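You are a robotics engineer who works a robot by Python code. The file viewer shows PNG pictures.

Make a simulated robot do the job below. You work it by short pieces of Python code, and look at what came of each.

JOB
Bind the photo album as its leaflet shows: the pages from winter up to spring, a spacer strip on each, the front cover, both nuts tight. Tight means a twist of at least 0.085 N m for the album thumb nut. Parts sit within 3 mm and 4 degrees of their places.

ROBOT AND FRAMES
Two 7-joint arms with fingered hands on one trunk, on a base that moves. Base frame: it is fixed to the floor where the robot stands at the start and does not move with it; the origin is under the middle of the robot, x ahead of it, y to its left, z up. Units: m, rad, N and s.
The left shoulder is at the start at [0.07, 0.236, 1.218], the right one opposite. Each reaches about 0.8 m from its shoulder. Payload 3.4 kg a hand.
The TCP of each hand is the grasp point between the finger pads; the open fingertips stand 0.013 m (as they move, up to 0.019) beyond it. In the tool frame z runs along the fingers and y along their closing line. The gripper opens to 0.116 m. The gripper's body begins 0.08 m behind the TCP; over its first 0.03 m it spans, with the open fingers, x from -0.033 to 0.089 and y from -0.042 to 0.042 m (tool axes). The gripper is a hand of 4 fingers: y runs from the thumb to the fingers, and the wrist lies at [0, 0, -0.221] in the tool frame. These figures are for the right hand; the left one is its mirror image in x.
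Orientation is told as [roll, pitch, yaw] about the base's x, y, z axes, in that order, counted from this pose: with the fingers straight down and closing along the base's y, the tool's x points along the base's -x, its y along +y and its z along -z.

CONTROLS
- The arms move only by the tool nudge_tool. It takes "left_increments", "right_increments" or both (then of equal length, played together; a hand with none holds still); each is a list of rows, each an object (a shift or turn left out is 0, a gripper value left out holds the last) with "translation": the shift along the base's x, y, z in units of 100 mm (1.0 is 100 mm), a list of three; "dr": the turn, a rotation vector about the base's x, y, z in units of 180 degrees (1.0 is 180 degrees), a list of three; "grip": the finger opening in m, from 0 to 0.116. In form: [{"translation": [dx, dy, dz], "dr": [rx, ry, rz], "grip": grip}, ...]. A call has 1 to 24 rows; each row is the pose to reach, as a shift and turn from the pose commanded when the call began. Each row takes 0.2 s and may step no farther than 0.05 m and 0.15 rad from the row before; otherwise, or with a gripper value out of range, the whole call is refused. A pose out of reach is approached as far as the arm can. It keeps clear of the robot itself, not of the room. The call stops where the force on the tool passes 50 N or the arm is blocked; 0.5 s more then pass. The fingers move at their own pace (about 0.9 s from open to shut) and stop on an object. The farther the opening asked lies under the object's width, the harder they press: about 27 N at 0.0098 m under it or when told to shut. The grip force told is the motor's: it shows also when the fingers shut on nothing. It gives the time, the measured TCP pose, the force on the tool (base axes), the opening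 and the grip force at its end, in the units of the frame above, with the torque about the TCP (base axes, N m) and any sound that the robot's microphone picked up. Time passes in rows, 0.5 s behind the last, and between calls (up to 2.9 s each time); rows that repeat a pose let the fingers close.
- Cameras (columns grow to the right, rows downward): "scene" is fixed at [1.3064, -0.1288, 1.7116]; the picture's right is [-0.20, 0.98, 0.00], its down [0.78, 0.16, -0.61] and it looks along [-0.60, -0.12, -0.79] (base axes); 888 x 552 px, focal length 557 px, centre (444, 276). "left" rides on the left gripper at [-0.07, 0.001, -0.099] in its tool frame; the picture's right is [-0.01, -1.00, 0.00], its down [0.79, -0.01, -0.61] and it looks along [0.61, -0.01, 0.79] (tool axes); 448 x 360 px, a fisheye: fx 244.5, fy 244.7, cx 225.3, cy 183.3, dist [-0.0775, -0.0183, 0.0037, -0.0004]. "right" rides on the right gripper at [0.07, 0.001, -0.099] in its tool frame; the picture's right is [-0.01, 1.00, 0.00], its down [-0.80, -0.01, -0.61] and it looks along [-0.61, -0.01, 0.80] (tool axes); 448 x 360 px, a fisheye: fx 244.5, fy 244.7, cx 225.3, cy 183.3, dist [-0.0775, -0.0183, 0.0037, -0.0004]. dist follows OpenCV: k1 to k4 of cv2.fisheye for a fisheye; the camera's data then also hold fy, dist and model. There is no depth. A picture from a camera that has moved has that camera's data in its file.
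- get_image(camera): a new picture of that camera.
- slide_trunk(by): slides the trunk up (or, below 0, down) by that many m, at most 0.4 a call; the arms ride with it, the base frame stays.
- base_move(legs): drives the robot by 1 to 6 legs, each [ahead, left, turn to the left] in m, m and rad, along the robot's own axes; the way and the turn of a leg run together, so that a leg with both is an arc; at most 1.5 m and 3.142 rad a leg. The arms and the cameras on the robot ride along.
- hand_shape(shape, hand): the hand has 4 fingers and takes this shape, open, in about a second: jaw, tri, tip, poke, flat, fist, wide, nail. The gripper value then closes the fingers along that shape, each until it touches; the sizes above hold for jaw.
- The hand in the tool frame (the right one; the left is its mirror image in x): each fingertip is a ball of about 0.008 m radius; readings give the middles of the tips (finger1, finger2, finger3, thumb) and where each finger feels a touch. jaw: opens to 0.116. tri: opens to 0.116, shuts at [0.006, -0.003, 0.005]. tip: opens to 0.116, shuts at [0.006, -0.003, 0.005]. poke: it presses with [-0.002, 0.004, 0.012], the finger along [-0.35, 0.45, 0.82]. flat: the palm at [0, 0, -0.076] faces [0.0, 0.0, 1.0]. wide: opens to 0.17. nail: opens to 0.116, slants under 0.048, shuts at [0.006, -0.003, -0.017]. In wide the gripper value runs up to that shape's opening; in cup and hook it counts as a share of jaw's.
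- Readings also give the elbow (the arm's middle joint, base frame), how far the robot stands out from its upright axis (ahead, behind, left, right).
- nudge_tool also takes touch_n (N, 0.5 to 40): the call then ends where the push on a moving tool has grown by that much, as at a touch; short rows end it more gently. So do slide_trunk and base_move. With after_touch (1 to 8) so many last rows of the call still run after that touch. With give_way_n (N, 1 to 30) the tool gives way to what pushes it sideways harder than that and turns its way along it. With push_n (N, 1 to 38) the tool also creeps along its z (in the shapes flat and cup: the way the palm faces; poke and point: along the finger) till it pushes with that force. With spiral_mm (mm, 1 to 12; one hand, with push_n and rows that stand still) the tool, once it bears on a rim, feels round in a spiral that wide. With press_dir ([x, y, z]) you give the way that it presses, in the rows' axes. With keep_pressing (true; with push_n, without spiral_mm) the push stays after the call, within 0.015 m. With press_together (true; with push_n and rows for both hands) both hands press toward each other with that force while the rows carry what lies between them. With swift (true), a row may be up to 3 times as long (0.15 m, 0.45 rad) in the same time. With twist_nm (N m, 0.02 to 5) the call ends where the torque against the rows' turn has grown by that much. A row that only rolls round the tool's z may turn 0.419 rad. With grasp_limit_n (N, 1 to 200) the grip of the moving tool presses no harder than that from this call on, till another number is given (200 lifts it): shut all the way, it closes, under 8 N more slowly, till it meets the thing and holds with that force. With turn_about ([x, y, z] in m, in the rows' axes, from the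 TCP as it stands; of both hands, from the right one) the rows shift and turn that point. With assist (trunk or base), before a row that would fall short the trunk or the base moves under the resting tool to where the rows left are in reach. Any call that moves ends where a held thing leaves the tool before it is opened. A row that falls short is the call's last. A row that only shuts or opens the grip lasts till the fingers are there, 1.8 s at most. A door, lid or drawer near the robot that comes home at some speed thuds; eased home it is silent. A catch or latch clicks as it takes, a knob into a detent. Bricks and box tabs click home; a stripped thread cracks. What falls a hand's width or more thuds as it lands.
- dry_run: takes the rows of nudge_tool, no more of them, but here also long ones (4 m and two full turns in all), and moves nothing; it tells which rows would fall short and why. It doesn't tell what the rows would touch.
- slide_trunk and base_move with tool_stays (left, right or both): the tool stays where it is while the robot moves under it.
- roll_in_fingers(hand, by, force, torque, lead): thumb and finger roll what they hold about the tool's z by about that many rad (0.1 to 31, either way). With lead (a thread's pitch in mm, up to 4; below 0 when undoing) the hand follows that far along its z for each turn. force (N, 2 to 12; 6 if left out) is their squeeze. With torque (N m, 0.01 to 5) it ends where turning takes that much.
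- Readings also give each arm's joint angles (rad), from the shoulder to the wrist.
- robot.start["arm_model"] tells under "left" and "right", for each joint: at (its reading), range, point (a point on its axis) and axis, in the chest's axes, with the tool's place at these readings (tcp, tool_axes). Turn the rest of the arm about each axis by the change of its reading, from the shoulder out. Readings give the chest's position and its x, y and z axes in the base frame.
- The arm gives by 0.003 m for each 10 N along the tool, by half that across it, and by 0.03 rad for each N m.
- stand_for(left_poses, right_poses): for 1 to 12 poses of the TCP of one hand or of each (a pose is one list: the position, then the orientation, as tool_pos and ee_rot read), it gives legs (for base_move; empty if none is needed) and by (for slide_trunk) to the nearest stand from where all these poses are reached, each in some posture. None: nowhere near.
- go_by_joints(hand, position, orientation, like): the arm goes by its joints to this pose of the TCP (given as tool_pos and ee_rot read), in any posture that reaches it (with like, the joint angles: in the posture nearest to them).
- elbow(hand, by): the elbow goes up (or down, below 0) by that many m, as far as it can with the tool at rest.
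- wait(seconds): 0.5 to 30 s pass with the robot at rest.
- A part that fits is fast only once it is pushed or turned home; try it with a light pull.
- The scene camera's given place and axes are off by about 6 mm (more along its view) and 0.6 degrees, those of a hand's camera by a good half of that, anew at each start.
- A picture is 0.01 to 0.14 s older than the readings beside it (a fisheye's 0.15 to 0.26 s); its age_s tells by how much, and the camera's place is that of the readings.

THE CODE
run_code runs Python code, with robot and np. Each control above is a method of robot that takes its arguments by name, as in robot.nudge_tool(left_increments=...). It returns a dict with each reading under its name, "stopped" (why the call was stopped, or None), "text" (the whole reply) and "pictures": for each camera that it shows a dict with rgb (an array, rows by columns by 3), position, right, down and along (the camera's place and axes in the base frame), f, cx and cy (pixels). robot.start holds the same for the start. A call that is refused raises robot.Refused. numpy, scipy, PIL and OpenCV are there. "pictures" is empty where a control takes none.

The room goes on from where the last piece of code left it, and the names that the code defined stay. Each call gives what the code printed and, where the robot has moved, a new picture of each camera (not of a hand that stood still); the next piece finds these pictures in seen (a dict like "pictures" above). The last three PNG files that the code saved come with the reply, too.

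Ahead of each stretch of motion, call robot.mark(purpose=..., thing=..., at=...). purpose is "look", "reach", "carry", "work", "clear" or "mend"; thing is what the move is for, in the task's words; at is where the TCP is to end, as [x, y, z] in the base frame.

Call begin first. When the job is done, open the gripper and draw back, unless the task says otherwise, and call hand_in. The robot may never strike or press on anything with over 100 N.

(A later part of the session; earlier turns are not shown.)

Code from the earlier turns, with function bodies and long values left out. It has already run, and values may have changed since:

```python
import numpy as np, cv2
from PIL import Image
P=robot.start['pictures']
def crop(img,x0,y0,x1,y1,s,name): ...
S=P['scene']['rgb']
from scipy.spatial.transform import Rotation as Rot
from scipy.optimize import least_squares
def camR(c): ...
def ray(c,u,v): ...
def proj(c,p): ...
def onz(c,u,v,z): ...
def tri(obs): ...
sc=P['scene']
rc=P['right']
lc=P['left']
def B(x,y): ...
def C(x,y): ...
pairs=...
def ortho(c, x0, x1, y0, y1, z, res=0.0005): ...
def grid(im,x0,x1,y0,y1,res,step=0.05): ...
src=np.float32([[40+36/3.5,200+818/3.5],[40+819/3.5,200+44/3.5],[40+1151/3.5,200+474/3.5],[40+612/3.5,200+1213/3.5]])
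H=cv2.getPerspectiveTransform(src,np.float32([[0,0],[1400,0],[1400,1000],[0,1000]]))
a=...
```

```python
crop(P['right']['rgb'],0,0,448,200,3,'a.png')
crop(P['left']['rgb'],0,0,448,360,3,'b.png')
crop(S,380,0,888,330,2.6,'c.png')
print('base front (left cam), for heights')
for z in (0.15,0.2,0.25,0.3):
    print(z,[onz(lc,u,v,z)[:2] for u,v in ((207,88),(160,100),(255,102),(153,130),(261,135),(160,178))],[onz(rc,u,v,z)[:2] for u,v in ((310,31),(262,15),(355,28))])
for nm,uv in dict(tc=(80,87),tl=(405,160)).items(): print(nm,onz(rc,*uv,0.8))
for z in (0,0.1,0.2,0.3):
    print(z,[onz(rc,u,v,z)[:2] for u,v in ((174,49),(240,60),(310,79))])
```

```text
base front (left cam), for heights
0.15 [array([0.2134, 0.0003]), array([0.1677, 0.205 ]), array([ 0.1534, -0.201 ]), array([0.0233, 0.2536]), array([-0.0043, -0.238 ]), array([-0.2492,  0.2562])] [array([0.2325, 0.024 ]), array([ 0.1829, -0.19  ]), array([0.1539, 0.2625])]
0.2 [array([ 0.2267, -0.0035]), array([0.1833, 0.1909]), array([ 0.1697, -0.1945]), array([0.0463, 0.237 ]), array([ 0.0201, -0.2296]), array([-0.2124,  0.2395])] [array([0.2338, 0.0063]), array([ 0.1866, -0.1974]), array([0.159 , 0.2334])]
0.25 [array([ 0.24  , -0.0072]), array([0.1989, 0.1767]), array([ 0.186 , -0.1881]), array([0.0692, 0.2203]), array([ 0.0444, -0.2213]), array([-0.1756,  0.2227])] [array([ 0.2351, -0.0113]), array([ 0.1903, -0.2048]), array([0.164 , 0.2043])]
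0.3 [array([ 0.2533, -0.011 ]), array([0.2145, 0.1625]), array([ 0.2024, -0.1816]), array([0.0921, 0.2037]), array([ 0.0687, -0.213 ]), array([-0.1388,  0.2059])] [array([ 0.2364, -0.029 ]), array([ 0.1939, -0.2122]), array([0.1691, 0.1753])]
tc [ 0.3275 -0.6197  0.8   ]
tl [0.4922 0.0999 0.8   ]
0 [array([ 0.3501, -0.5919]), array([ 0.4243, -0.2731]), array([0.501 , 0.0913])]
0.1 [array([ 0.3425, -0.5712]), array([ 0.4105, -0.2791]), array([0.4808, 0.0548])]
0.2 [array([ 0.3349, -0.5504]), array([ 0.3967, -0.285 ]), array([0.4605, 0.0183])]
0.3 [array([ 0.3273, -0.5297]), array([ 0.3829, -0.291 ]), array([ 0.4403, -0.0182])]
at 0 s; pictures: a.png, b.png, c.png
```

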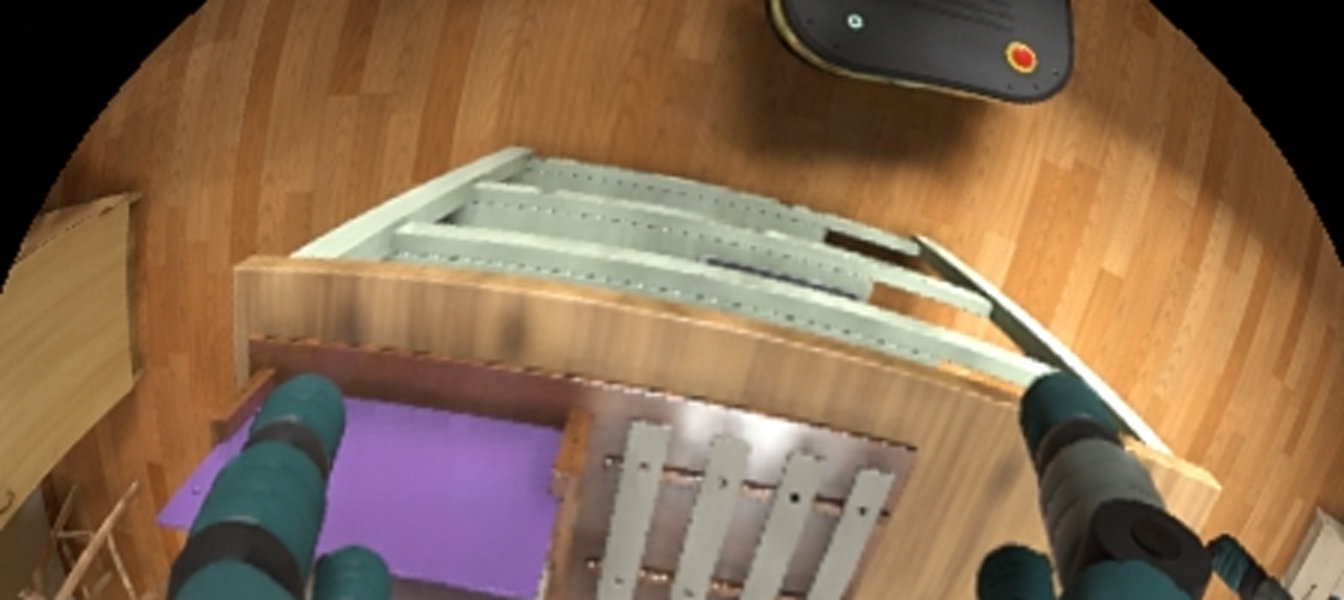

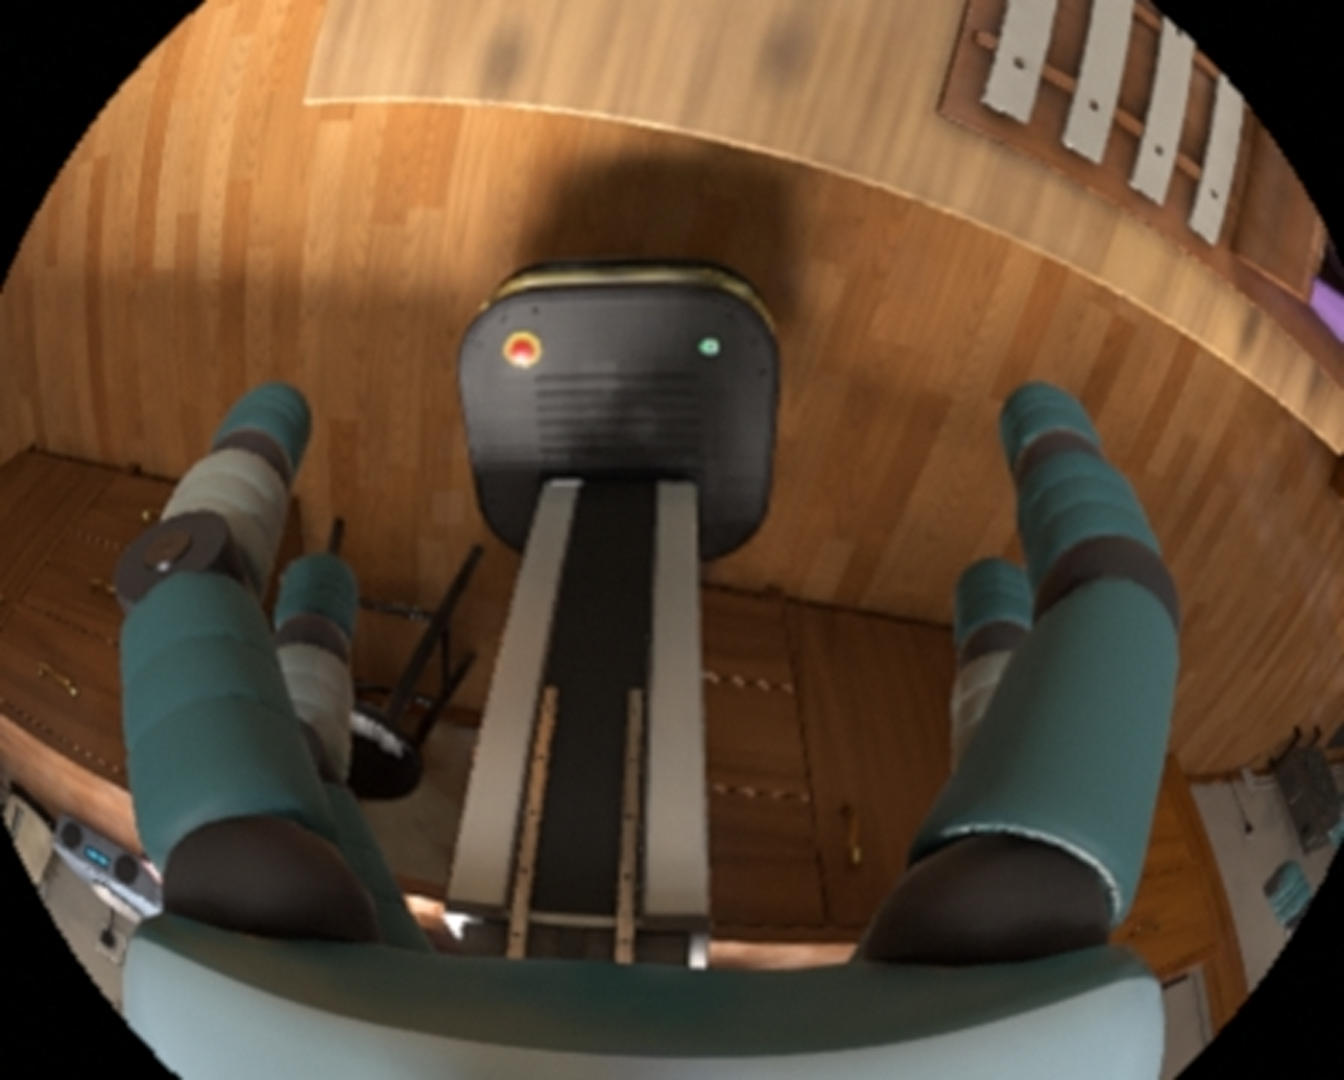

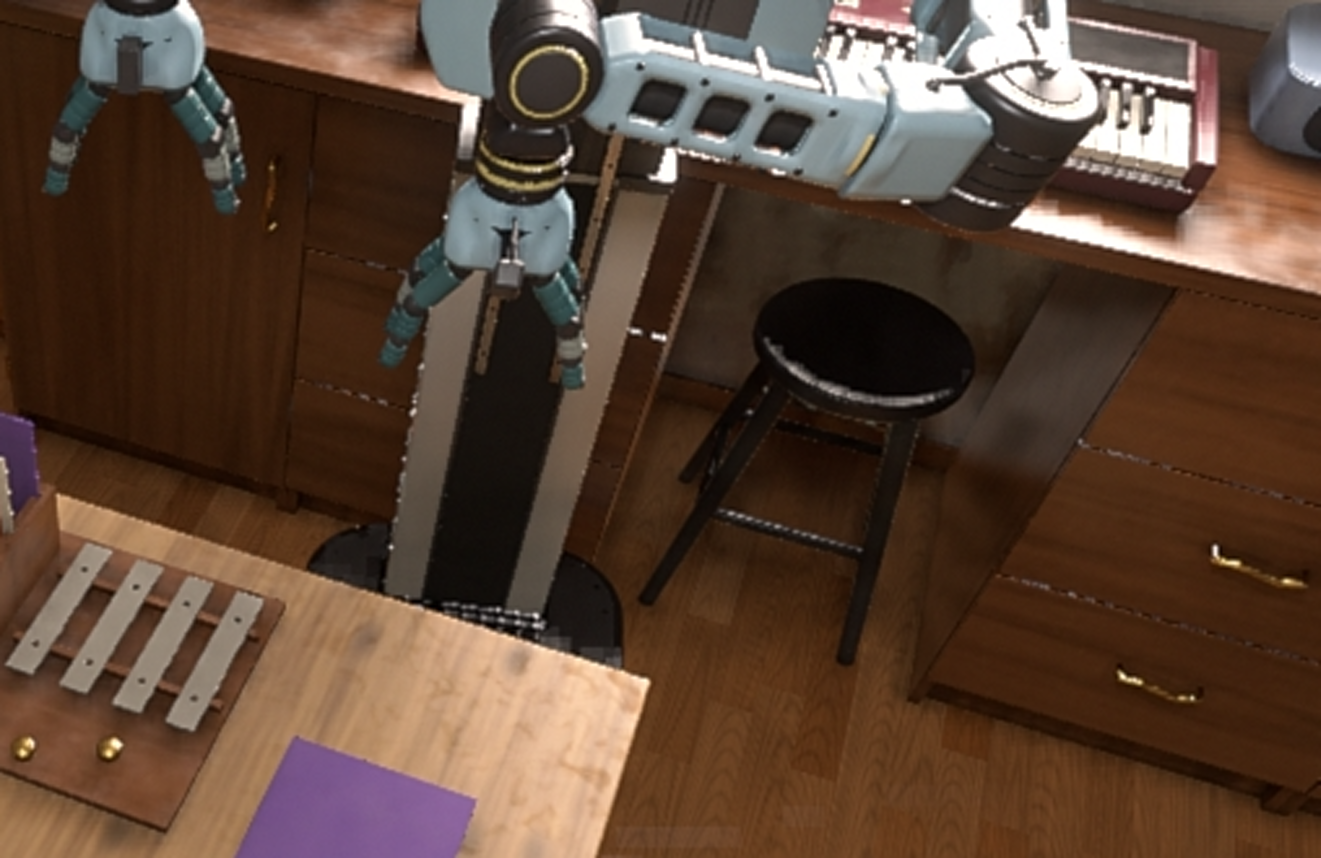

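```python
TH=np.radians(-12.7); O=np.array([0.7335,-0.115,0.]); 
RT=Rot.from_euler('z',TH).as_matrix(); U,V,Z=RT.T
def W(p): return O+RT@np.asarray(p,float)
def T(p): return (np.asarray(p,float)-O)@RT
def onu(c,u_,v_,u):
    o,d=ray(c,u_,v_); return T(o+d*(u-T(o)[0])/(d@U))
for uv in ((830/3,235/3),(872/3,290/3),(920/3,240/3),(990/3,308/3),(1050/3,368/3),(525/3,150/3),(480/3,185/3),(400/3,228/3)):
    print(uv,onu(rc,*uv,-0.255),onu(rc,*uv,-0.23))
AM=robot.start['arm_model']
def fk(h,q,pts=False):
    m=AM[h]; R=np.eye(3); t=np.zeros(3); L=[]
    for i in range(7):
        a=np.array(m['axis'][i]);a=a/np.linalg.norm(a);p=np.array(m['point'][i])
        L.append(R@p+t)
        Ri=Rot.from_rotvec(a*(q[i]-m['at'][i])).as_matrix()
        t=R@(p-Ri@p)+t; R=R@Ri
    Rt=R@np.array(m['tool_axes']).T; pt=R@np.array(m['tcp'])+t
    return (pt,Rt,L) if pts else (pt,Rt)
def ik(h,p,R,q0,w=0.003):
    rg=np.array(AM[h]['range'])
    def f(q):
        a,b=fk(h,q); return np.r_[a-p,0.2*Rot.from_matrix(b@R.T).as_rotvec(),w*(q-q0)]
    s=least_squares(f,np.clip(q0,rg[:,0]+.06,rg[:,1]-.06),bounds=(rg[:,0]+.05,rg[:,1]-.05),max_nfev=60)
    return s.x,np.linalg.norm(s.fun[:6])
def Rzx(z,x):
    z=np.array(z,float);z/=np.linalg.norm(z);x=np.array(x,float);x-=z*(x@z);x/=np.linalg.norm(x)
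    return np.array([x,np.cross(z,x),z]).T
def interp(p0,R0,p1,R1,n):
    rv=Rot.from_matrix(R1@R0.T).as_rotvec()
    return [(p0+(p1-p0)*s,Rot.from_rotvec(rv*s).as_matrix()@R0) for s in np.arange(1,n+1)/n]
def test(h,stand,seq):
    u0,v0,hd,zc=stand; Rb=Rot.from_euler('z',hd,degrees=True).as_matrix(); ob=np.array([u0,v0,zc])
    q=np.array(AM[h]['at']); p,R=fk(h,q)
    for nm,pp,RR in seq:
        p1=(np.array(pp)-ob)@Rb; R1=Rb.T@RR; e=0
        for a,b in interp(p,R,p1,R1,8):
            q,ee=ik(h,a,b,q); e=max(e,ee)
        p,R=p1,R1
        print(nm,'err %.4f max %.4f'%(ee,e),q.round(2),'elbow',(Rb@fk(h,q,True)[2][3]+ob).round(2))
al=np.radians(12)
Rrack=Rzx((0,-1,-0.1),(0,0,1)); Rpl=Rzx((np.cos(al),0,-np.sin(al)),(0,-1,0))@Rot.from_euler('y',-0.1).as_matrix()
Rsp=Rzx((0,0,-1),(-1,0,0)); Rsl=Rzx((0,0,-1),(0,1,0)); Rsp2=Rzx((0,0,-1),(1,0,0)); Rsl2=Rzx((0,0,-1),(0,-1,0))
seq=[('rack',(-0.063,-0.365,0.915),Rrack),('lift',(-0.063,-0.3,1.05),Rrack),('place',(-0.085,-0.034,0.85),Rpl),('strip4',(-0.141,-0.158,0.82),Rsp),('strip pl',(0.095,0,0.82),Rsl),('rackS',(-0.015,-0.365,0.915),Rrack),('place',(-0.085,-0.034,0.85),Rpl),('strip1',(-0.141,-0.29,0.82),Rsp),('strip pl',(0.095,0,0.82),Rsl),('rackC',(-0.196,-0.365,0.915),Rrack),('place',(-0.085,-0.034,0.85),Rpl),('nut',(0,-0.261,0.8),Rsl),('post',(0.095,0.045,0.83),Rsl)]
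for st in [(0.08,0.29,-90,1.2),(0.06,0.32,-78,1.18)]:
    print(st); test('right',st,seq)
    test('left',st,[('obs',(0.18,0,0.87),Rzx((-0.866,0,-0.5),(0.5,0,-0.866)))])
```

```text
(276.6666666666667, 78.33333333333333) [-0.255  -0.0786  0.2207] [-0.23   -0.0389  0.0659]
(290.6666666666667, 96.66666666666667) [-0.255  -0.0907  0.496 ] [-0.23   -0.0529  0.385 ]
(306.6666666666667, 80.0) [-0.255   0.1508 -0.0433] [-0.23    0.2271 -0.2402]
(330.0, 102.66666666666667) [-0.255   0.1076  0.3771] [-0.23    0.177   0.2471]
(350.0, 122.66666666666667) [-0.255   0.0972  0.5707] [-0.23    0.1649  0.4716]
(175.0, 50.0) [-0.255  -0.5572 -0.0753] [-0.23   -0.5937 -0.2773]
(160.0, 61.666666666666664) [-0.255  -0.5305  0.3351] [-0.23   -0.5628  0.1985]
(133.33333333333334, 76.0) [-0.255  -0.5402  0.5867] [-0.23   -0.574   0.4901]
(0.08, 0.29, -90, 1.2)
rack err 0.1220 max 0.1220 [-1.1   2.52  0.65  1.89 -2.81  0.76  0.49] elbow [-0.3   0.01  1.29]
lift err 0.0496 max 0.1108 [-1.1   2.52  0.86  2.11 -2.81  1.25  0.46] elbow [-0.3   0.01  1.29]
place err 0.0539 max 0.0539 [-1.1   2.27 -0.    1.95 -2.55 -0.93  0.28] elbow [-0.36  0.05  1.26]
strip4 err 0.0235 max 0.0357 [-1.1   2.52  0.46  1.87 -1.35  0.64  0.93] elbow [-0.3   0.01  1.28]
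strip pl err 0.1299 max 0.1299 [-1.1   2.52  0.7   2.33 -1.52  0.56  2.95] elbow [-0.3   0.01  1.29]
rackS err 0.1662 max 0.1662 [-1.1   2.52  0.75  1.75  0.79 -0.47  2.95] elbow [-0.3   0.01  1.29]
place err 0.0688 max 0.1365 [-1.1   2.52 -0.17  2.06  1.03  1.02  2.95] elbow [-0.32  0.01  1.28]
strip1 err 0.1078 max 0.1078 [-1.1   2.52  0.32  1.55  2.74 -0.44  2.95] elbow [-0.31  0.01  1.28]
strip pl err 0.0001 max 0.2230 [-0.23 -0.35 -0.66  1.96  2.7   1.96  2.02] elbow [-0.04  0.26  0.95]
rackC err 0.0704 max 0.1759 [ 1.73 -0.23  2.52  1.53  2.81  1.18  2.36] elbow [-0.11 -0.05  1.22]
place err 0.0142 max 0.0390 [ 1.47 -0.18  2.52  1.69  1.64  1.96  2.95] elbow [-0.12 -0.05  1.15]
nut err 0.0279 max 0.0279 [ 1.26 -0.32  2.45  0.08  0.61  1.31  1.86] elbow [-0.09 -0.02  1.1 ]
post err 0.2227 max 0.2227 [ 1.03 -0.35  2.52  0.08  0.86  1.7   1.83] elbow [-0.08  0.01  1.05]
obs err 0.0010 max 0.0010 [-0.13  1.18 -0.56  2.19 -1.23  0.74 -2.95] elbow [0.57 0.21 1.08]
(0.06, 0.32, -78, 1.18)
rack err 0.0843 max 0.0843 [-1.1   2.52  0.54  1.86 -2.81  0.99  0.66] elbow [-0.25 -0.04  1.26]
lift err 0.0328 max 0.0752 [-0.88  2.52  0.55  2.18 -2.81  1.34  0.7 ] elbow [-0.26 -0.01  1.31]
place err 0.0000 max 0.0353 [-0.48  0.82  0.07  1.76 -0.92  1.32 -1.81] elbow [-0.37  0.22  1.  ]
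strip4 err 0.0000 max 0.0002 [-1.1   2.26  0.5   1.87 -1.44  0.83  0.99] elbow [-0.32 -0.01  1.24]
strip pl err 0.0948 max 0.0948 [-1.1   2.52  0.69  2.22 -1.36  0.63  2.95] elbow [-0.25 -0.04  1.27]
rackS err 0.1479 max 0.1479 [-1.1   2.41  0.73  1.71  0.78 -0.61  2.95] elbow [-0.28 -0.03  1.26]
place err 0.0446 max 0.1231 [-1.1   2.41 -0.3   2.02  1.04  1.17  2.95] elbow [-0.3  -0.02  1.25]
strip1 err 0.0581 max 0.0581 [ 1.33  0.26 -2.52  0.08  2.67 -1.43  2.95] elbow [-0.16 -0.06  1.1 ]
strip pl err 0.3593 max 0.3593 [ 0.4  -0.07 -0.9   0.08  2.81 -0.88  2.95] elbow [-0.09  0.09  0.94]
rackC err 0.0651 max 0.3379 [ 1.83 -0.04  2.52  1.68  2.81  1.24  2.29] elbow [-0.1  -0.06  1.23]
place err 0.0096 max 0.0336 [1.54 0.01 2.52 1.79 1.59 1.96 2.95] elbow [-0.12 -0.07  1.15]
nut err 0.0256 max 0.0256 [ 1.62 -0.35  2.52  0.85  0.83  1.06  1.54] elbow [-0.02 -0.04  1.17]
post err 0.2077 max 0.2077 [ 1.12 -0.35  2.52  0.08  0.79  1.78  2.08] elbow [-0.03 -0.    1.05]
obs err 0.0001 max 0.0001 [ 0.68  1.02 -1.2   1.96 -1.08  0.86 -2.95] elbow [0.54 0.24 1.06]
at 0 s; pictures: none, as the robot has not moved
```

```python
def rodr(a,t):
    K=np.array([[0,-a[2],a[1]],[a[2],0,-a[0]],[-a[1],a[0],0]]); return np.eye(3)+np.sin(t)*K+(1-np.cos(t))*K@K
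MM={h:dict(ax=np.array(AM[h]['axis'])/np.linalg.norm(AM[h]['axis'],axis=1)[:,None],pt=np.array(AM[h]['point']),at=np.array(AM[h]['at']),rg=np.array(AM[h]['range']),tcp=np.array(AM[h]['tcp']),R=Rot.from_matrix(np.array(AM[h]['tool_axes']).T).as_matrix()) for h in AM}
def fkj(h,q):
    m=MM[h]; R=np.eye(3); t=np.zeros(3); L=[];A=[]
    for i in range(7):
        p=m['pt'][i]; L.append(R@p+t); A.append(R@m['ax'][i])
        Ri=rodr(m['ax'][i],q[i]-m['at'][i]); t=R@(p-Ri@p)+t; R=R@Ri
    pt=R@m['tcp']+t; L=np.array(L);A=np.array(A)
    return pt,R@m['R'],L,np.vstack([np.cross(A,pt-L).T,A.T])
def ik2(h,p,R,q,n=60,center=0.15):
    rg=MM[h]['rg']; mid=rg.mean(1); half=(rg[:,1]-rg[:,0])/2; q=np.array(q,float)
    for i in range(n):
        a,b,L,J=fkj(h,q); e=np.r_[p-a,0.25*Rot.from_matrix(R@b.T).as_rotvec()]; J=J*np.r_[1,1,1,.25,.25,.25][:,None]
        Jp=J.T@np.linalg.inv(J@J.T+1e-4*np.eye(6)); s=(q-mid)/half
        dq=Jp@e+(np.eye(7)-Jp@J)@(-center*s**3*(i<n-8))
        dq*=min(1,0.4/(np.abs(dq).max()+1e-9)); q=np.clip(q+dq,rg[:,0]+.02,rg[:,1]-.02)
    return q,np.linalg.norm(e),L
rng=np.random.default_rng(0)
def fam(h,stand,pp,RR,n=14):
    u0,v0,hd,zc=stand; Rb=Rot.from_euler('z',hd,degrees=True).as_matrix(); ob=np.array([u0,v0,zc]); rg=MM[h]['rg']; out=[]
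    for k in range(n):
        q0=np.r_[rng.uniform(0,1.5),rng.uniform(0,1.2),rng.uniform(-1.3,1.3),1.5,rng.uniform(-2.5,2.5),rng.uniform(-1.5,1.5),rng.uniform(-2.5,2.5)]
        q,e,L=ik2(h,(np.array(pp)-ob)@Rb,Rb.T@RR,q0)
        if e<0.002 and not any(np.abs(q-o[0]).max()<0.6 for o in out): out.append((q,np.min(np.minimum(q-rg[:,0],rg[:,1]-q)),Rb@L[3]+ob))
    for q,m,el in sorted(out,key=lambda o:-o[1]): print('     ',q.round(2),'m %.2f'%m,el.round(2))
st=(0.07,0.29,-90,1.2)
for nm,pp,RR in [('rackW',(-0.063,-0.365,0.915),Rrack),('rackC',(-0.196,-0.365,0.915),Rrack),('place',(-0.085,-0.034,0.85),Rpl),('strip4 camR',(-0.141,-0.158,0.82),Rsp),('strip4 camL',(-0.141,-0.158,0.82),Rsp2),('strip1 camL',(-0.141,-0.29,0.82),Rsp2),('strip pl camnear',(0.095,0,0.82),Rsl),('strip pl camfar',(0.095,0,0.82),Rsl2)]:
    print(nm); fam('right',st,pp,RR)
print('obs'); fam('left',st,(0.18,0,0.87),Rzx((-0.866,0,-0.5),(0.5,0,-0.866)))
```

```text
rackW
      [ 0.28  0.21 -0.56  1.49  2.18  0.55 -0.27] m 0.62 [-0.21  0.12  0.95]
      [ 0.13 -0.37  0.05  1.49 -0.23 -0.14  1.43] m 0.03 [-0.07  0.16  0.95]
rackC
      [ 0.47  0.78 -0.9   1.55  2.29  0.59  0.25] m 0.57 [-0.34  0.11  1.02]
      [ 0.13  0.02  0.08  1.55  0.37 -0.22  1.22] m 0.42 [-0.17  0.16  0.93]
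      [ 0.13 -0.04  0.14  1.55 -2.62  0.25 -2.15] m 0.24 [-0.16  0.16  0.93]
place
      [ 0.21  1.11 -0.89  1.65 -0.56  1.13 -2.06] m 0.87 [-0.4   0.18  1.07]
      [-0.16  0.77 -0.25  1.65 -1.03  1.39 -1.79] m 0.62 [-0.35  0.23  1.  ]
      [-0.19  0.68 -0.15  1.65  2.02 -1.46  1.39] m 0.55 [-0.33  0.23  0.98]
      [ 1.47  1.01 -2.54  1.65 -2.84 -1.05  0.48] m 0.02 [-0.39  0.07  1.16]
strip4 camR
      [ 1.08  0.87 -1.46  1.76  1.21 -1.37 -2.24] m 0.63 [-0.36  0.05  1.11]
      [ 1.03  0.87 -1.4   1.76 -1.95  1.4   0.89] m 0.61 [-0.36  0.05  1.1 ]
      [ 0.27 -0.38  0.22  1.76 -0.45 -1.92  2.85] m 0.02 [-0.07  0.13  0.96]
strip4 camL
      [ 1.23  0.88 -1.65  1.76 -1.85  1.29 -2.21] m 0.72 [-0.36  0.04  1.13]
      [ 0.89  0.85 -1.22  1.76  1.12 -1.48  0.85] m 0.53 [-0.35  0.06  1.08]
      [ 0.28  0.26 -0.27  1.76  0.34 -1.96  0.33] m 0.05 [-0.23  0.12  0.95]
strip1 camL
      [ 1.1   0.44 -1.22  0.97  1.15 -1.44  0.48] m 0.56 [-0.26 -0.01  1.09]
      [ 1.31  0.47 -1.65  0.97 -1.65  1.27 -2.62] m 0.39 [-0.26 -0.03  1.13]
      [ 0.76 -0.   -0.08  0.97  0.06 -1.73  0.07] m 0.28 [-0.16  0.01  1.02]
strip pl camnear
      [ 0.82  0.26 -1.47  1.93  0.86 -1.71  0.  ] m 0.30 [-0.21  0.02  1.02]
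      [ 1.52  0.13 -2.04  1.93 -1.8   1.14 -2.85] m 0.15 [-0.18 -0.05  1.17]
strip pl camfar
      [ 1.28  0.23 -1.85  1.93 -1.96  1.36  0.21] m 0.58 [-0.2  -0.04  1.12]
      [ 1.4   0.18 -1.95  1.93  1.26 -1.25 -2.89] m 0.12 [-0.19 -0.05  1.14]
      [-0.14 -0.28 -0.72  1.93 -0.33 -1.99  2.15] m 0.02 [-0.07  0.24  0.94]
obs
      [-0.24  1.16 -0.43  2.18  1.91 -0.8   0.16] m 0.33 [0.55 0.23 1.08]
      [-0.24  1.16 -0.43  2.18 -1.23  0.8  -2.98] m 0.02 [0.55 0.23 1.08]
at 0 s; pictures: none, as the robot has not moved
```

```python
for nm,uv in dict(stool1=(628,232),stool2=(706,253),cab=(732,268),cab2=(886,320),floorR=(887,400),floorR2=(887,551)).items(): print(nm,onz(sc,*uv,0),T(onz(sc,*uv,0)))
a=(-1.0,1.6,-0.9,1.7)
im=ortho(sc,*a,0.0,0.003); im2=ortho(lc,*a,0.0,0.003)
def twist(p0,h0,p1,h1):
    d=Rot.from_euler('z',-h0).apply(np.r_[p1[0]-p0[0],p1[1]-p0[1],0])[:2]; w=h1-h0
    if abs(w)<1e-6: return [float(d[0]),float(d[1]),0.]
    A=np.array([[np.sin(w),-(1-np.cos(w))],[1-np.cos(w),np.sin(w)]])/w
    v=np.linalg.solve(A,d); return [float(v[0]),float(v[1]),float(w)]
g=W((0.07,0.60,0)); leg=twist((-0.0016,0.0012),0.001,g,TH-np.pi/2); print(g,leg)
for I in (im,im2):
  for s in np.linspace(0.001,1,7):
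    w=leg[2]*s; A=np.array([[np.sin(w),-(1-np.cos(w))],[1-np.cos(w),np.sin(w)]])/w; p=A@np.array(leg[:2])*s
    pts=np.array([[.26,.15],[.17,.235],[-.17,.235],[-.265,.15],[-.265,-.15],[-.17,-.235],[.17,-.235],[.26,-.15]])@rodr((0,0,1),w)[:2,:2].T+p
    cv2.polylines(I,[np.int32(np.c_[(a[3]-pts[:,1])/0.003,(a[1]-pts[:,0])/0.003])],True,(0,255,0),1)
  pts=np.array([W(p)[:2] for p in [(0.8,0.168,0),(-0.273,0.168,0),(-0.273,-0.58,0)]]); cv2.polylines(I,[np.int32(np.c_[(a[3]-pts[:,1])/0.003,(a[1]-pts[:,0])/0.003])],False,(0,255,255),1)
Image.fromarray(np.hstack([grid(im,*a,0.003,0.2),grid(im2,*a,0.003,0.2)])).save('a.png')
```

```text
stool1 [-0.3618  0.3135  0.    ] [-1.1627  0.1772  0.    ]
stool2 [-0.3076  0.6199  0.    ] [-1.1772  0.4881  0.    ]
cab [-0.2479  0.7134  0.    ] [-1.1395  0.5924  0.    ]
cab2 [-0.1051  1.2383  0.    ] [-1.1156  1.1358  0.    ]
floorR [0.2335 1.1534 0.    ] [-0.7666  1.1275  0.    ]
floorR2 [0.7256 1.0251 0.    ] [-0.2583  1.1105  0.    ]
[0.9337 0.4549 0.    ] [0.26433103709802597, 1.1634910995641232, -1.7934531417981763]
at 0 s; pictures: a.png
```

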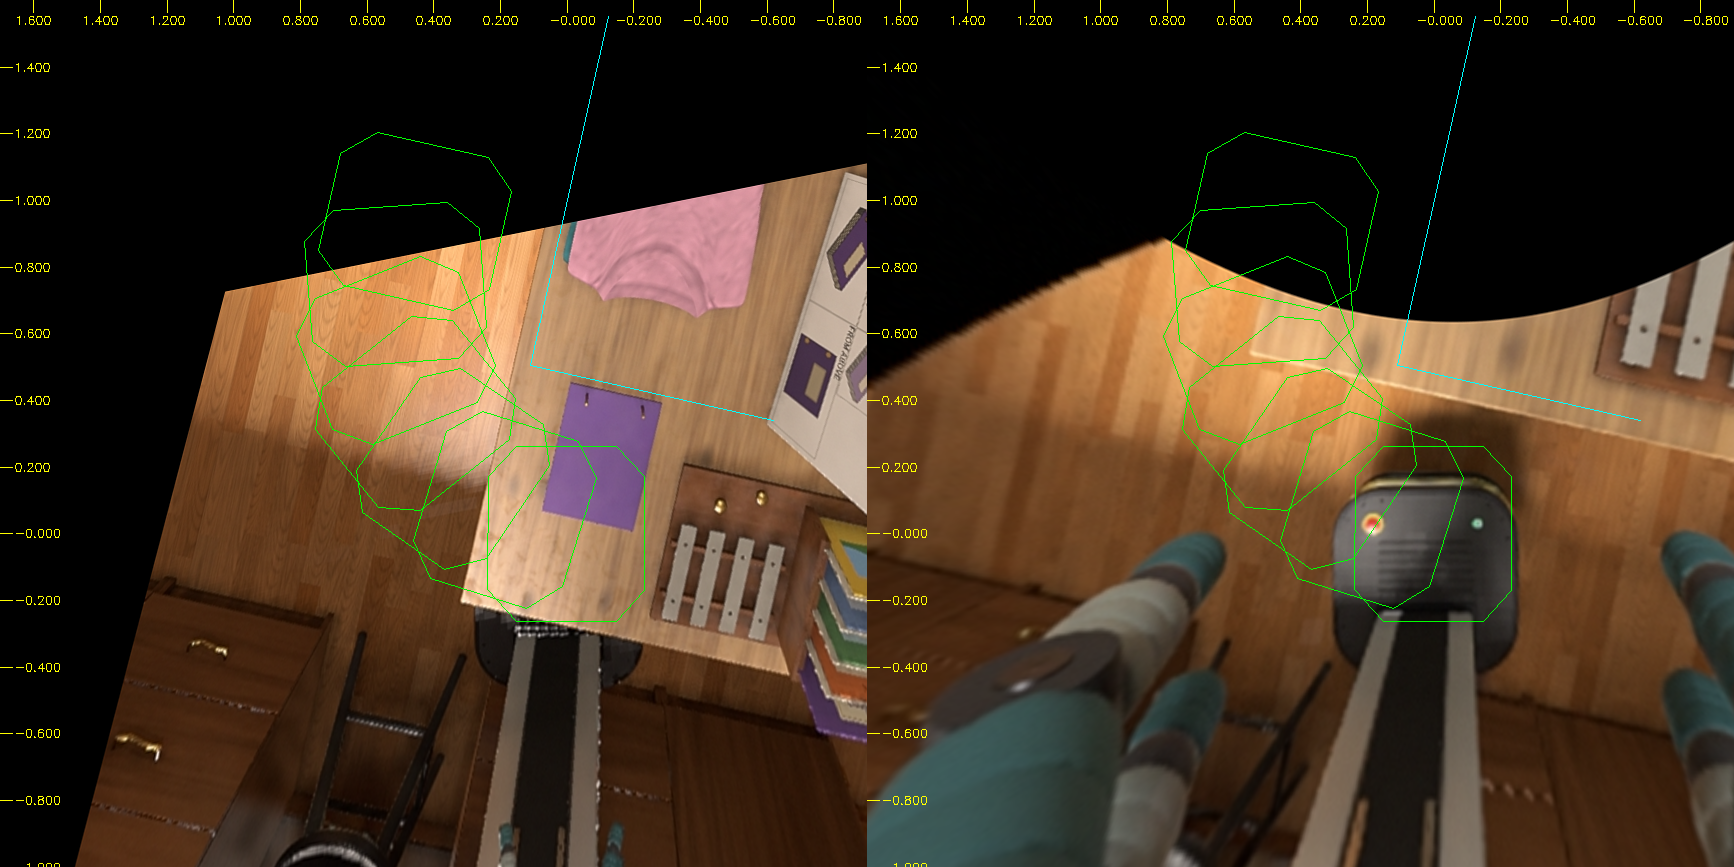

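```python
R0=np.diag([-1.,1,-1])
def rpy2R(r): return Rot.from_euler('xyz',r).as_matrix()@R0
def R2rpy(R): return Rot.from_matrix(R@R0.T).as_euler('xyz')
LOG=[]; ST={'r':robot.start}
def pose(h,r=None):
    r=r or ST['r']; return np.array(r[h+'_tool_pos']),rpy2R(r[h+'_ee_rot'])
def snap(cams=('scene','right','left'),tag=''):
    out={}
    for c in cams:
        r=robot.get_image(camera=c); pic=r['pictures'][c]; out[c]=pic
        LOG.append(dict(cam=c,pic=pic,tag=tag,r={k:v for k,v in r.items() if k!='pictures'}))
    return out
for c in P: LOG.append(dict(cam=c,pic=P[c],tag='start',r={k:v for k,v in robot.start.items() if k!='pictures'}))
s=0.62
w=leg[2]*s; A=np.array([[np.sin(w),-(1-np.cos(w))],[1-np.cos(w),np.sin(w)]])/w; pe=np.r_[A@np.array(leg[:2])*s,0]+rodr((0,0,1),w)@np.array([0.327,-0.345,1.095])
robot.mark(purpose='reach',thing='winter page',at=pe.tolist())
r=robot.base_move(legs=[[x*s for x in leg]]); ST['r']=r
print(r['text']); print(pe)
rr=robot.get_image(camera='right'); print(rr.keys()); print(rr['text'])
```

```text
time: 4.5
left_tool_pos: [0.6076, 0.1076, 1.0364]
left_ee_rot: [0.001, 0.002, -1.106]
left_ft_force: [-0.2, -0.7, -0.3]
left_wrist_torque: [-0.04, 0.01, -0.02]
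left_width: 0.1158
left_gripper_force: 0.1
left_shape: jaw
left_fingertips: [[-0.0193, 0.066, 0.0051], [0.0183, 0.0657, 0.0053], [0.0194, -0.0661, 0.0051], [-0.0188, -0.066, 0.0049]]
left_joint angles: [1.492, 0.049, -1.372, 1.536, -1.66, 1.763, -0.101]
left_elbow: [0.8458, 0.2947, 1.2007]
right_tool_pos: [0.3319, 0.0566, 1.0967]
right_ee_rot: [0.002, 0.001, -1.109]
right_ft_force: [-0.2, 0.7, -0.5]
right_wrist_torque: [0.01, 0.01, 0.0]
right_width: 0.1159
right_gripper_force: 0.1
right_shape: jaw
right_fingertips: [[0.0196, 0.0662, 0.0054], [-0.0195, 0.0664, 0.0048], [-0.0197, -0.066, 0.0055], [0.0191, -0.0658, 0.0048]]
right_joint angles: [0.396, 1.939, -0.157, 2.283, -1.147, 1.539, 2.175]
right_elbow: [0.0777, 0.2257, 1.3193]
trunk travel left (down, up): [-0.725, 0.215]
robot x, y, heading: [0.4944, 0.4999, -1.105]
stands out: [0.501, 0.263, 0.293, 0.57]
chest position: [0.4929, 0.5003, 1.2188]
chest axes: [[0.4475, -0.8943, -0.0021], [0.8943, 0.4475, 0.0012], [-0.0001, -0.0024, 1.0]]
cut short: leg 1
[0.3291 0.0535 1.095 ]
dict_keys(['stopped', 'text', 'taken', 'pictures'])
taken
at 4 s; pictures: scene, right, left
```

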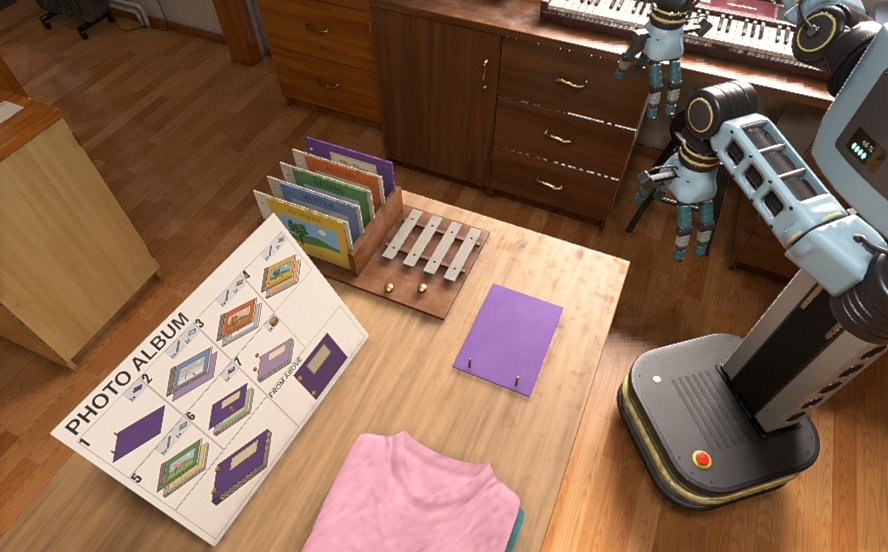

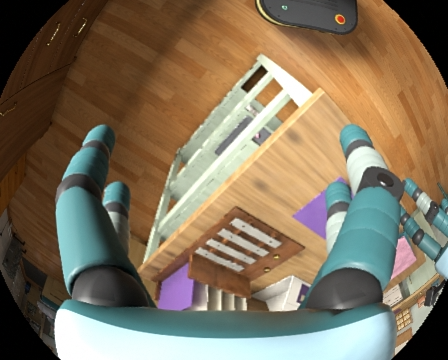

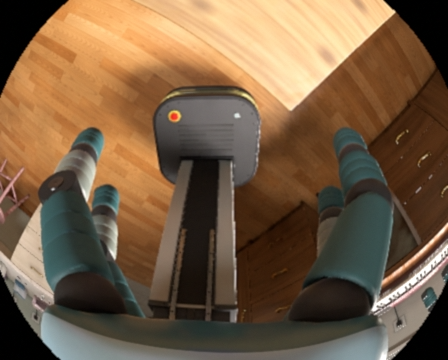

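```python
print(r['stopped'])
def keep(pics,tag=''):
    for c,p in pics.items(): LOG.append(dict(cam=c,pic=p,tag=tag,r={k:v for k,v in ST['r'].items() if k!='pictures'}))
keep(seen,'arc')
crop(seen['right']['rgb'],130,20,400,300,4.5,'a.png')
a=(-0.4,1.9,-0.6,1.5)
Image.fromarray(np.hstack([grid(ortho(seen['left'],*a,0.0,0.003),*a,0.003,0.2),grid(ortho(seen['right'],*a,0.0,0.003),*a,0.003,0.2)])).save('b.png')
crop(seen['scene']['rgb'],590,0,770,280,4.5,'c.png')
```

```text
None
at 4 s; pictures: a.png, b.png, c.png
```

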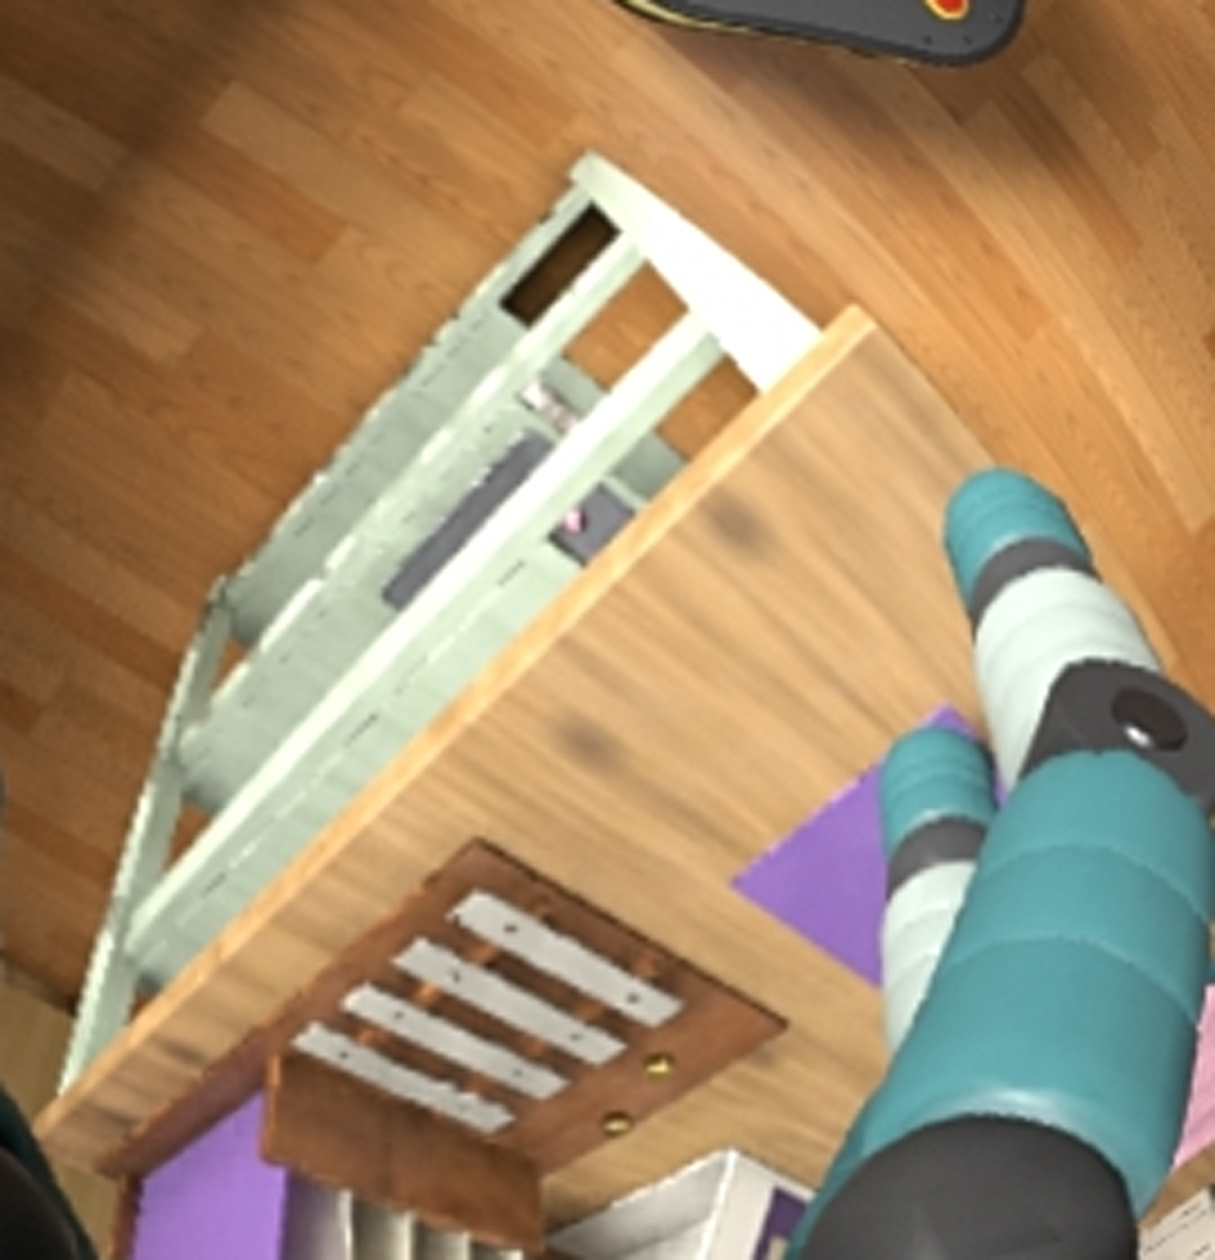

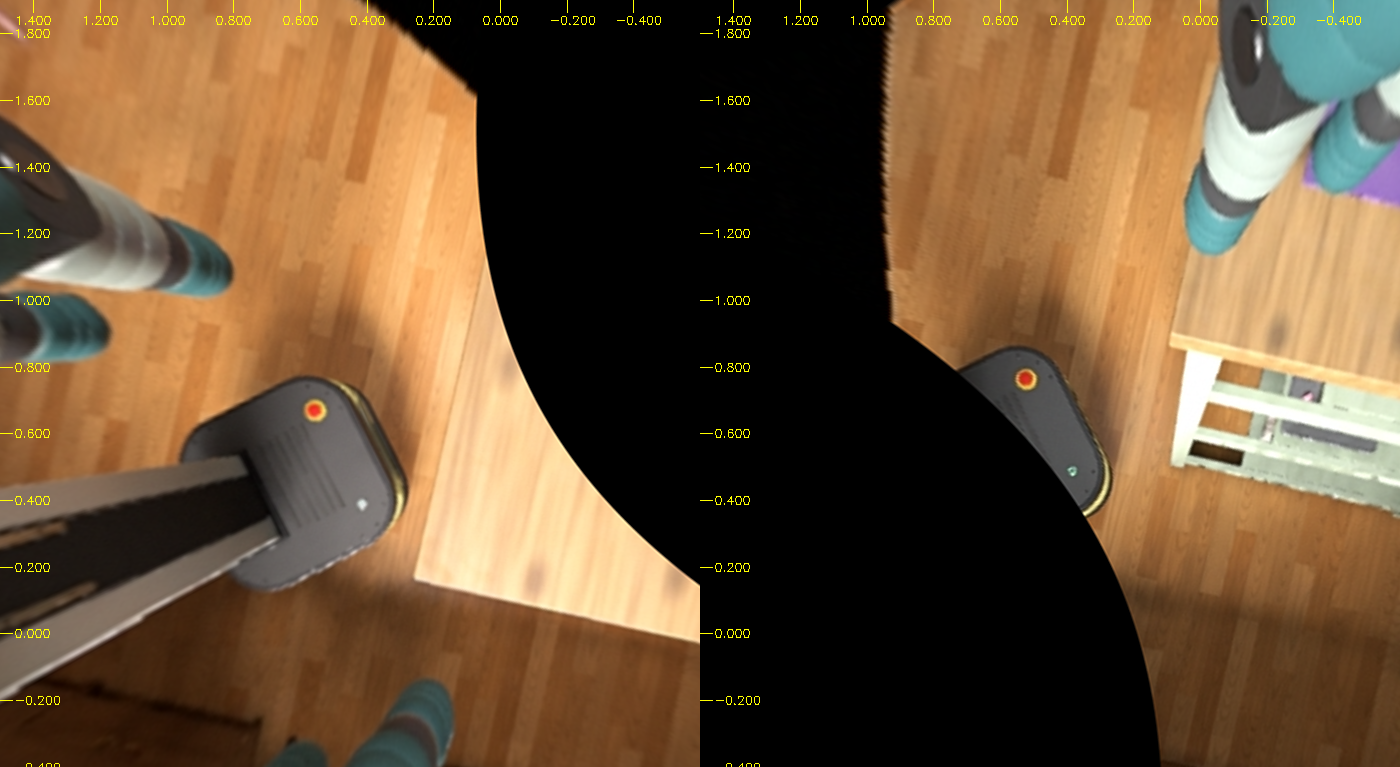

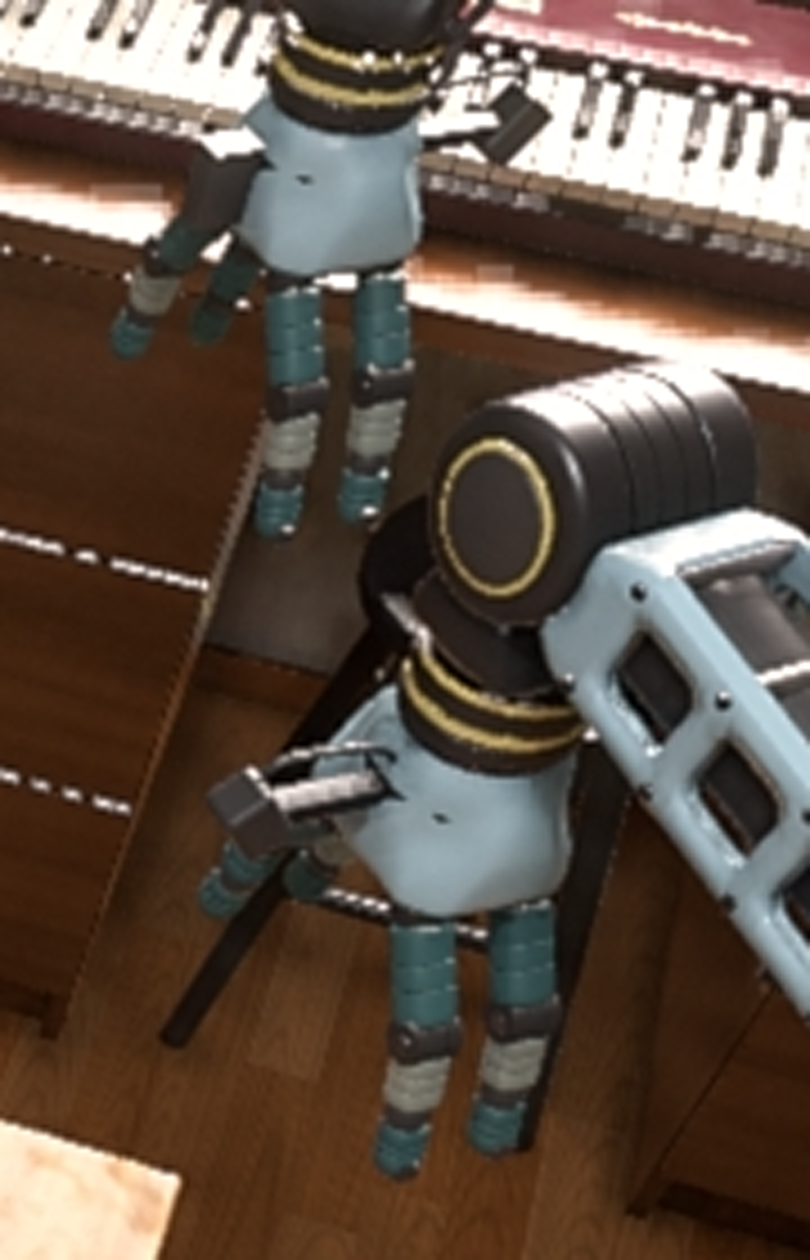

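```python
x,y,hd=ST['r']['robot x, y, heading']
wp=[((x,y),hd),(W((0.0,0.49,0))[:2],TH-np.radians(86)),(W((0.07,0.295,0))[:2],TH-np.pi/2)]
legs=[twist(*wp[i],*wp[i+1]) for i in range(2)]; print(legs)
mn=9
for i,l in enumerate(legs):
    for s in np.linspace(.01,1,30):
        w=l[2]*s; A=np.array([[np.sin(w),-(1-np.cos(w))],[1-np.cos(w),np.sin(w)]])/w
        p=np.array(wp[i][0])+rodr((0,0,1),wp[i][1])[:2,:2]@A@np.array(l[:2])*s
        d=np.abs(rodr((0,0,1),wp[i][1]+w)[:2,:2].T@(W((-0.205,0.16,0))[:2]-p))-np.array([0.16,0.135])
        mn=min(mn,np.linalg.norm(np.maximum(d,0))-0.1)
print('clearance to leg',mn)
if mn>0.03:
    robot.mark(purpose='reach',thing='winter page',at=W((0.07-0.345,0.295-0.327,1.095)).tolist())
    r=robot.base_move(legs=legs); ST['r']=r; print(r['text']); print(T(np.r_[r['robot x, y, heading'][:2],0]))
```

```text
[[0.19246965201463906, 0.3263224139871561, -0.6176399717184033], [0.19736425398933807, 0.06316478264828965, -0.06981317007977306]]
clearance to leg 0.027575718446405523
at 4 s; pictures: none, as the robot has not moved
```

```python
wp=[((x,y),hd),(W((0.05,0.50,0))[:2],TH-np.radians(88)),(W((0.08,0.295,0))[:2],TH-np.pi/2)]
legs=[twist(*wp[i],*wp[i+1]) for i in range(2)]; print(legs)
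mn=9
for i,l in enumerate(legs):
    for s in np.linspace(.01,1,30):
        w=l[2]*s; A=np.array([[np.sin(w),-(1-np.cos(w))],[1-np.cos(w),np.sin(w)]])/w
        p=np.array(wp[i][0])+rodr((0,0,1),wp[i][1])[:2,:2]@A@np.array(l[:2])*s
        d=np.abs(rodr((0,0,1),wp[i][1]+w)[:2,:2].T@(W((-0.205,0.16,0))[:2]-p))-np.array([0.16,0.135])
        mn=min(mn,np.linalg.norm(np.maximum(d,0))-0.1)
print('clearance to leg',mn)
if mn>0.035:
    robot.mark(purpose='reach',thing='winter page',at=W((0.08-0.345,0.295-0.327,1.095)).tolist())
    r=robot.base_move(legs=legs); ST['r']=r; print(r['text']); print(T(np.r_[r['robot x, y, heading'][:2],0]))
```

```text
[[0.19555635890461426, 0.3814570451390909, -0.6525465567582898], [0.20550278282918263, 0.026419028797350533, -0.03490658503988664]]
clearance to leg 0.046474462001526384
time: 9.0
left_tool_pos: [0.712, -0.2216, 1.0356]
left_ee_rot: [0.003, 0.005, -1.79]
left_ft_force: [-0.1, -0.3, -0.1]
left_wrist_torque: [-0.01, -0.02, 0.01]
left_width: 0.1158
left_gripper_force: 0.1
left_shape: jaw
left_fingertips: [[-0.0193, 0.066, 0.0051], [0.0183, 0.0657, 0.0053], [0.0194, -0.0661, 0.0051], [-0.0188, -0.066, 0.0049]]
left_joint angles: [1.492, 0.049, -1.372, 1.534, -1.66, 1.763, -0.101]
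left_elbow: [1.0126, -0.225, 1.2014]
right_tool_pos: [0.4659, -0.0861, 1.0959]
right_ee_rot: [0.002, 0.002, -1.794]
right_ft_force: [0.5, 0.0, -0.3]
right_wrist_torque: [0.01, 0.03, 0.03]
right_width: 0.1159
right_gripper_force: 0.1
right_shape: jaw
right_fingertips: [[0.0196, 0.0662, 0.0054], [-0.0195, 0.0664, 0.0048], [-0.0197, -0.066, 0.0055], [0.0191, -0.0658, 0.0048]]
right_joint angles: [0.394, 1.939, -0.157, 2.283, -1.147, 1.539, 2.175]
right_elbow: [0.3801, 0.2107, 1.3185]
trunk travel left (down, up): [-0.725, 0.215]
robot x, y, heading: [0.8719, 0.1573, -1.797]
stands out: [0.502, 0.263, 0.293, 0.57]
chest position: [0.8707, 0.1551, 1.2183]
chest axes: [[-0.2199, -0.9755, -0.0032], [0.9755, -0.2199, 0.0016], [-0.0022, -0.0028, 1.0]]
[0.0751 0.2961 0.    ]
at 9 s; pictures: scene, right, left
```

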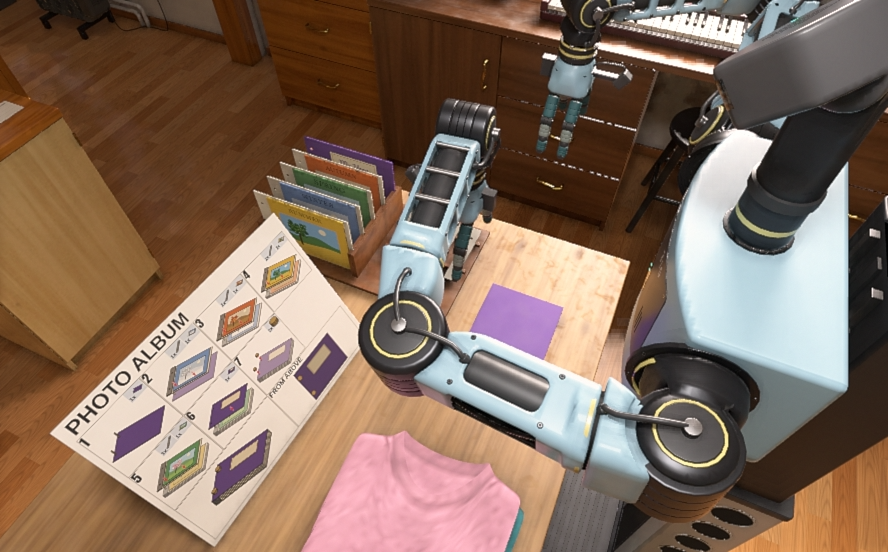

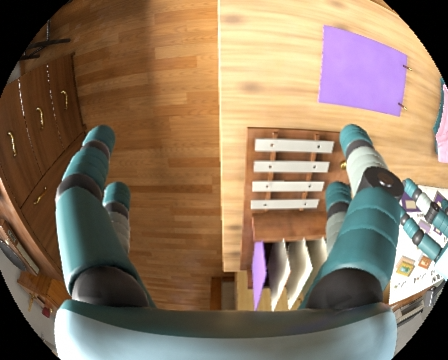

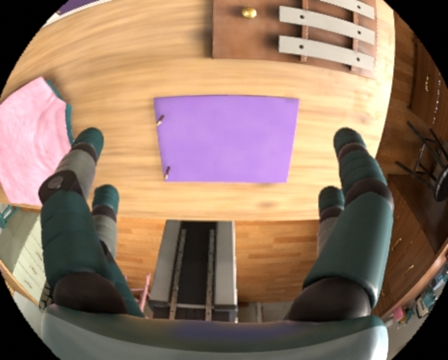

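```python
keep(seen,'stand')
def zoom(img,x0,y0,x1,y1,s,name=None,pts=(),tick=10):
    c=cv2.resize(img[y0:y1,x0:x1],None,fx=s,fy=s,interpolation=cv2.INTER_CUBIC).copy()
    for x in range((x0//tick+1)*tick,x1,tick):
        X=int(round((x-x0+.5)*s-.5)); cv2.line(c,(X,0),(X,6),(255,255,0),1); 
        if tick*s>=35 or x%(2*tick)==0: cv2.putText(c,str(x),(X-12,18),0,0.4,(255,255,0),1)
    for y in range((y0//tick+1)*tick,y1,tick):
        Y=int(round((y-y0+.5)*s-.5)); cv2.line(c,(0,Y),(6,Y),(255,255,0),1); cv2.putText(c,str(y),(8,Y+4),0,0.4,(255,255,0),1)
    for p in pts:
        X=(p[0]-x0+.5)*s-.5;Y=(p[1]-y0+.5)*s-.5
        cv2.circle(c,(int(round(X*16)),int(round(Y*16))),24,(255,0,0),-1,cv2.LINE_AA,4)
    if name: Image.fromarray(c).save(name)
    return c
zoom(seen['left']['rgb'],140,0,390,200,6,'a.png')
zoom(seen['right']['rgb'],230,110,360,320,6,'b.png')
zoom(seen['right']['rgb'],305,15,430,130,8,'c.png')
```

```text
at 9 s; pictures: a.png, b.png, c.png
```

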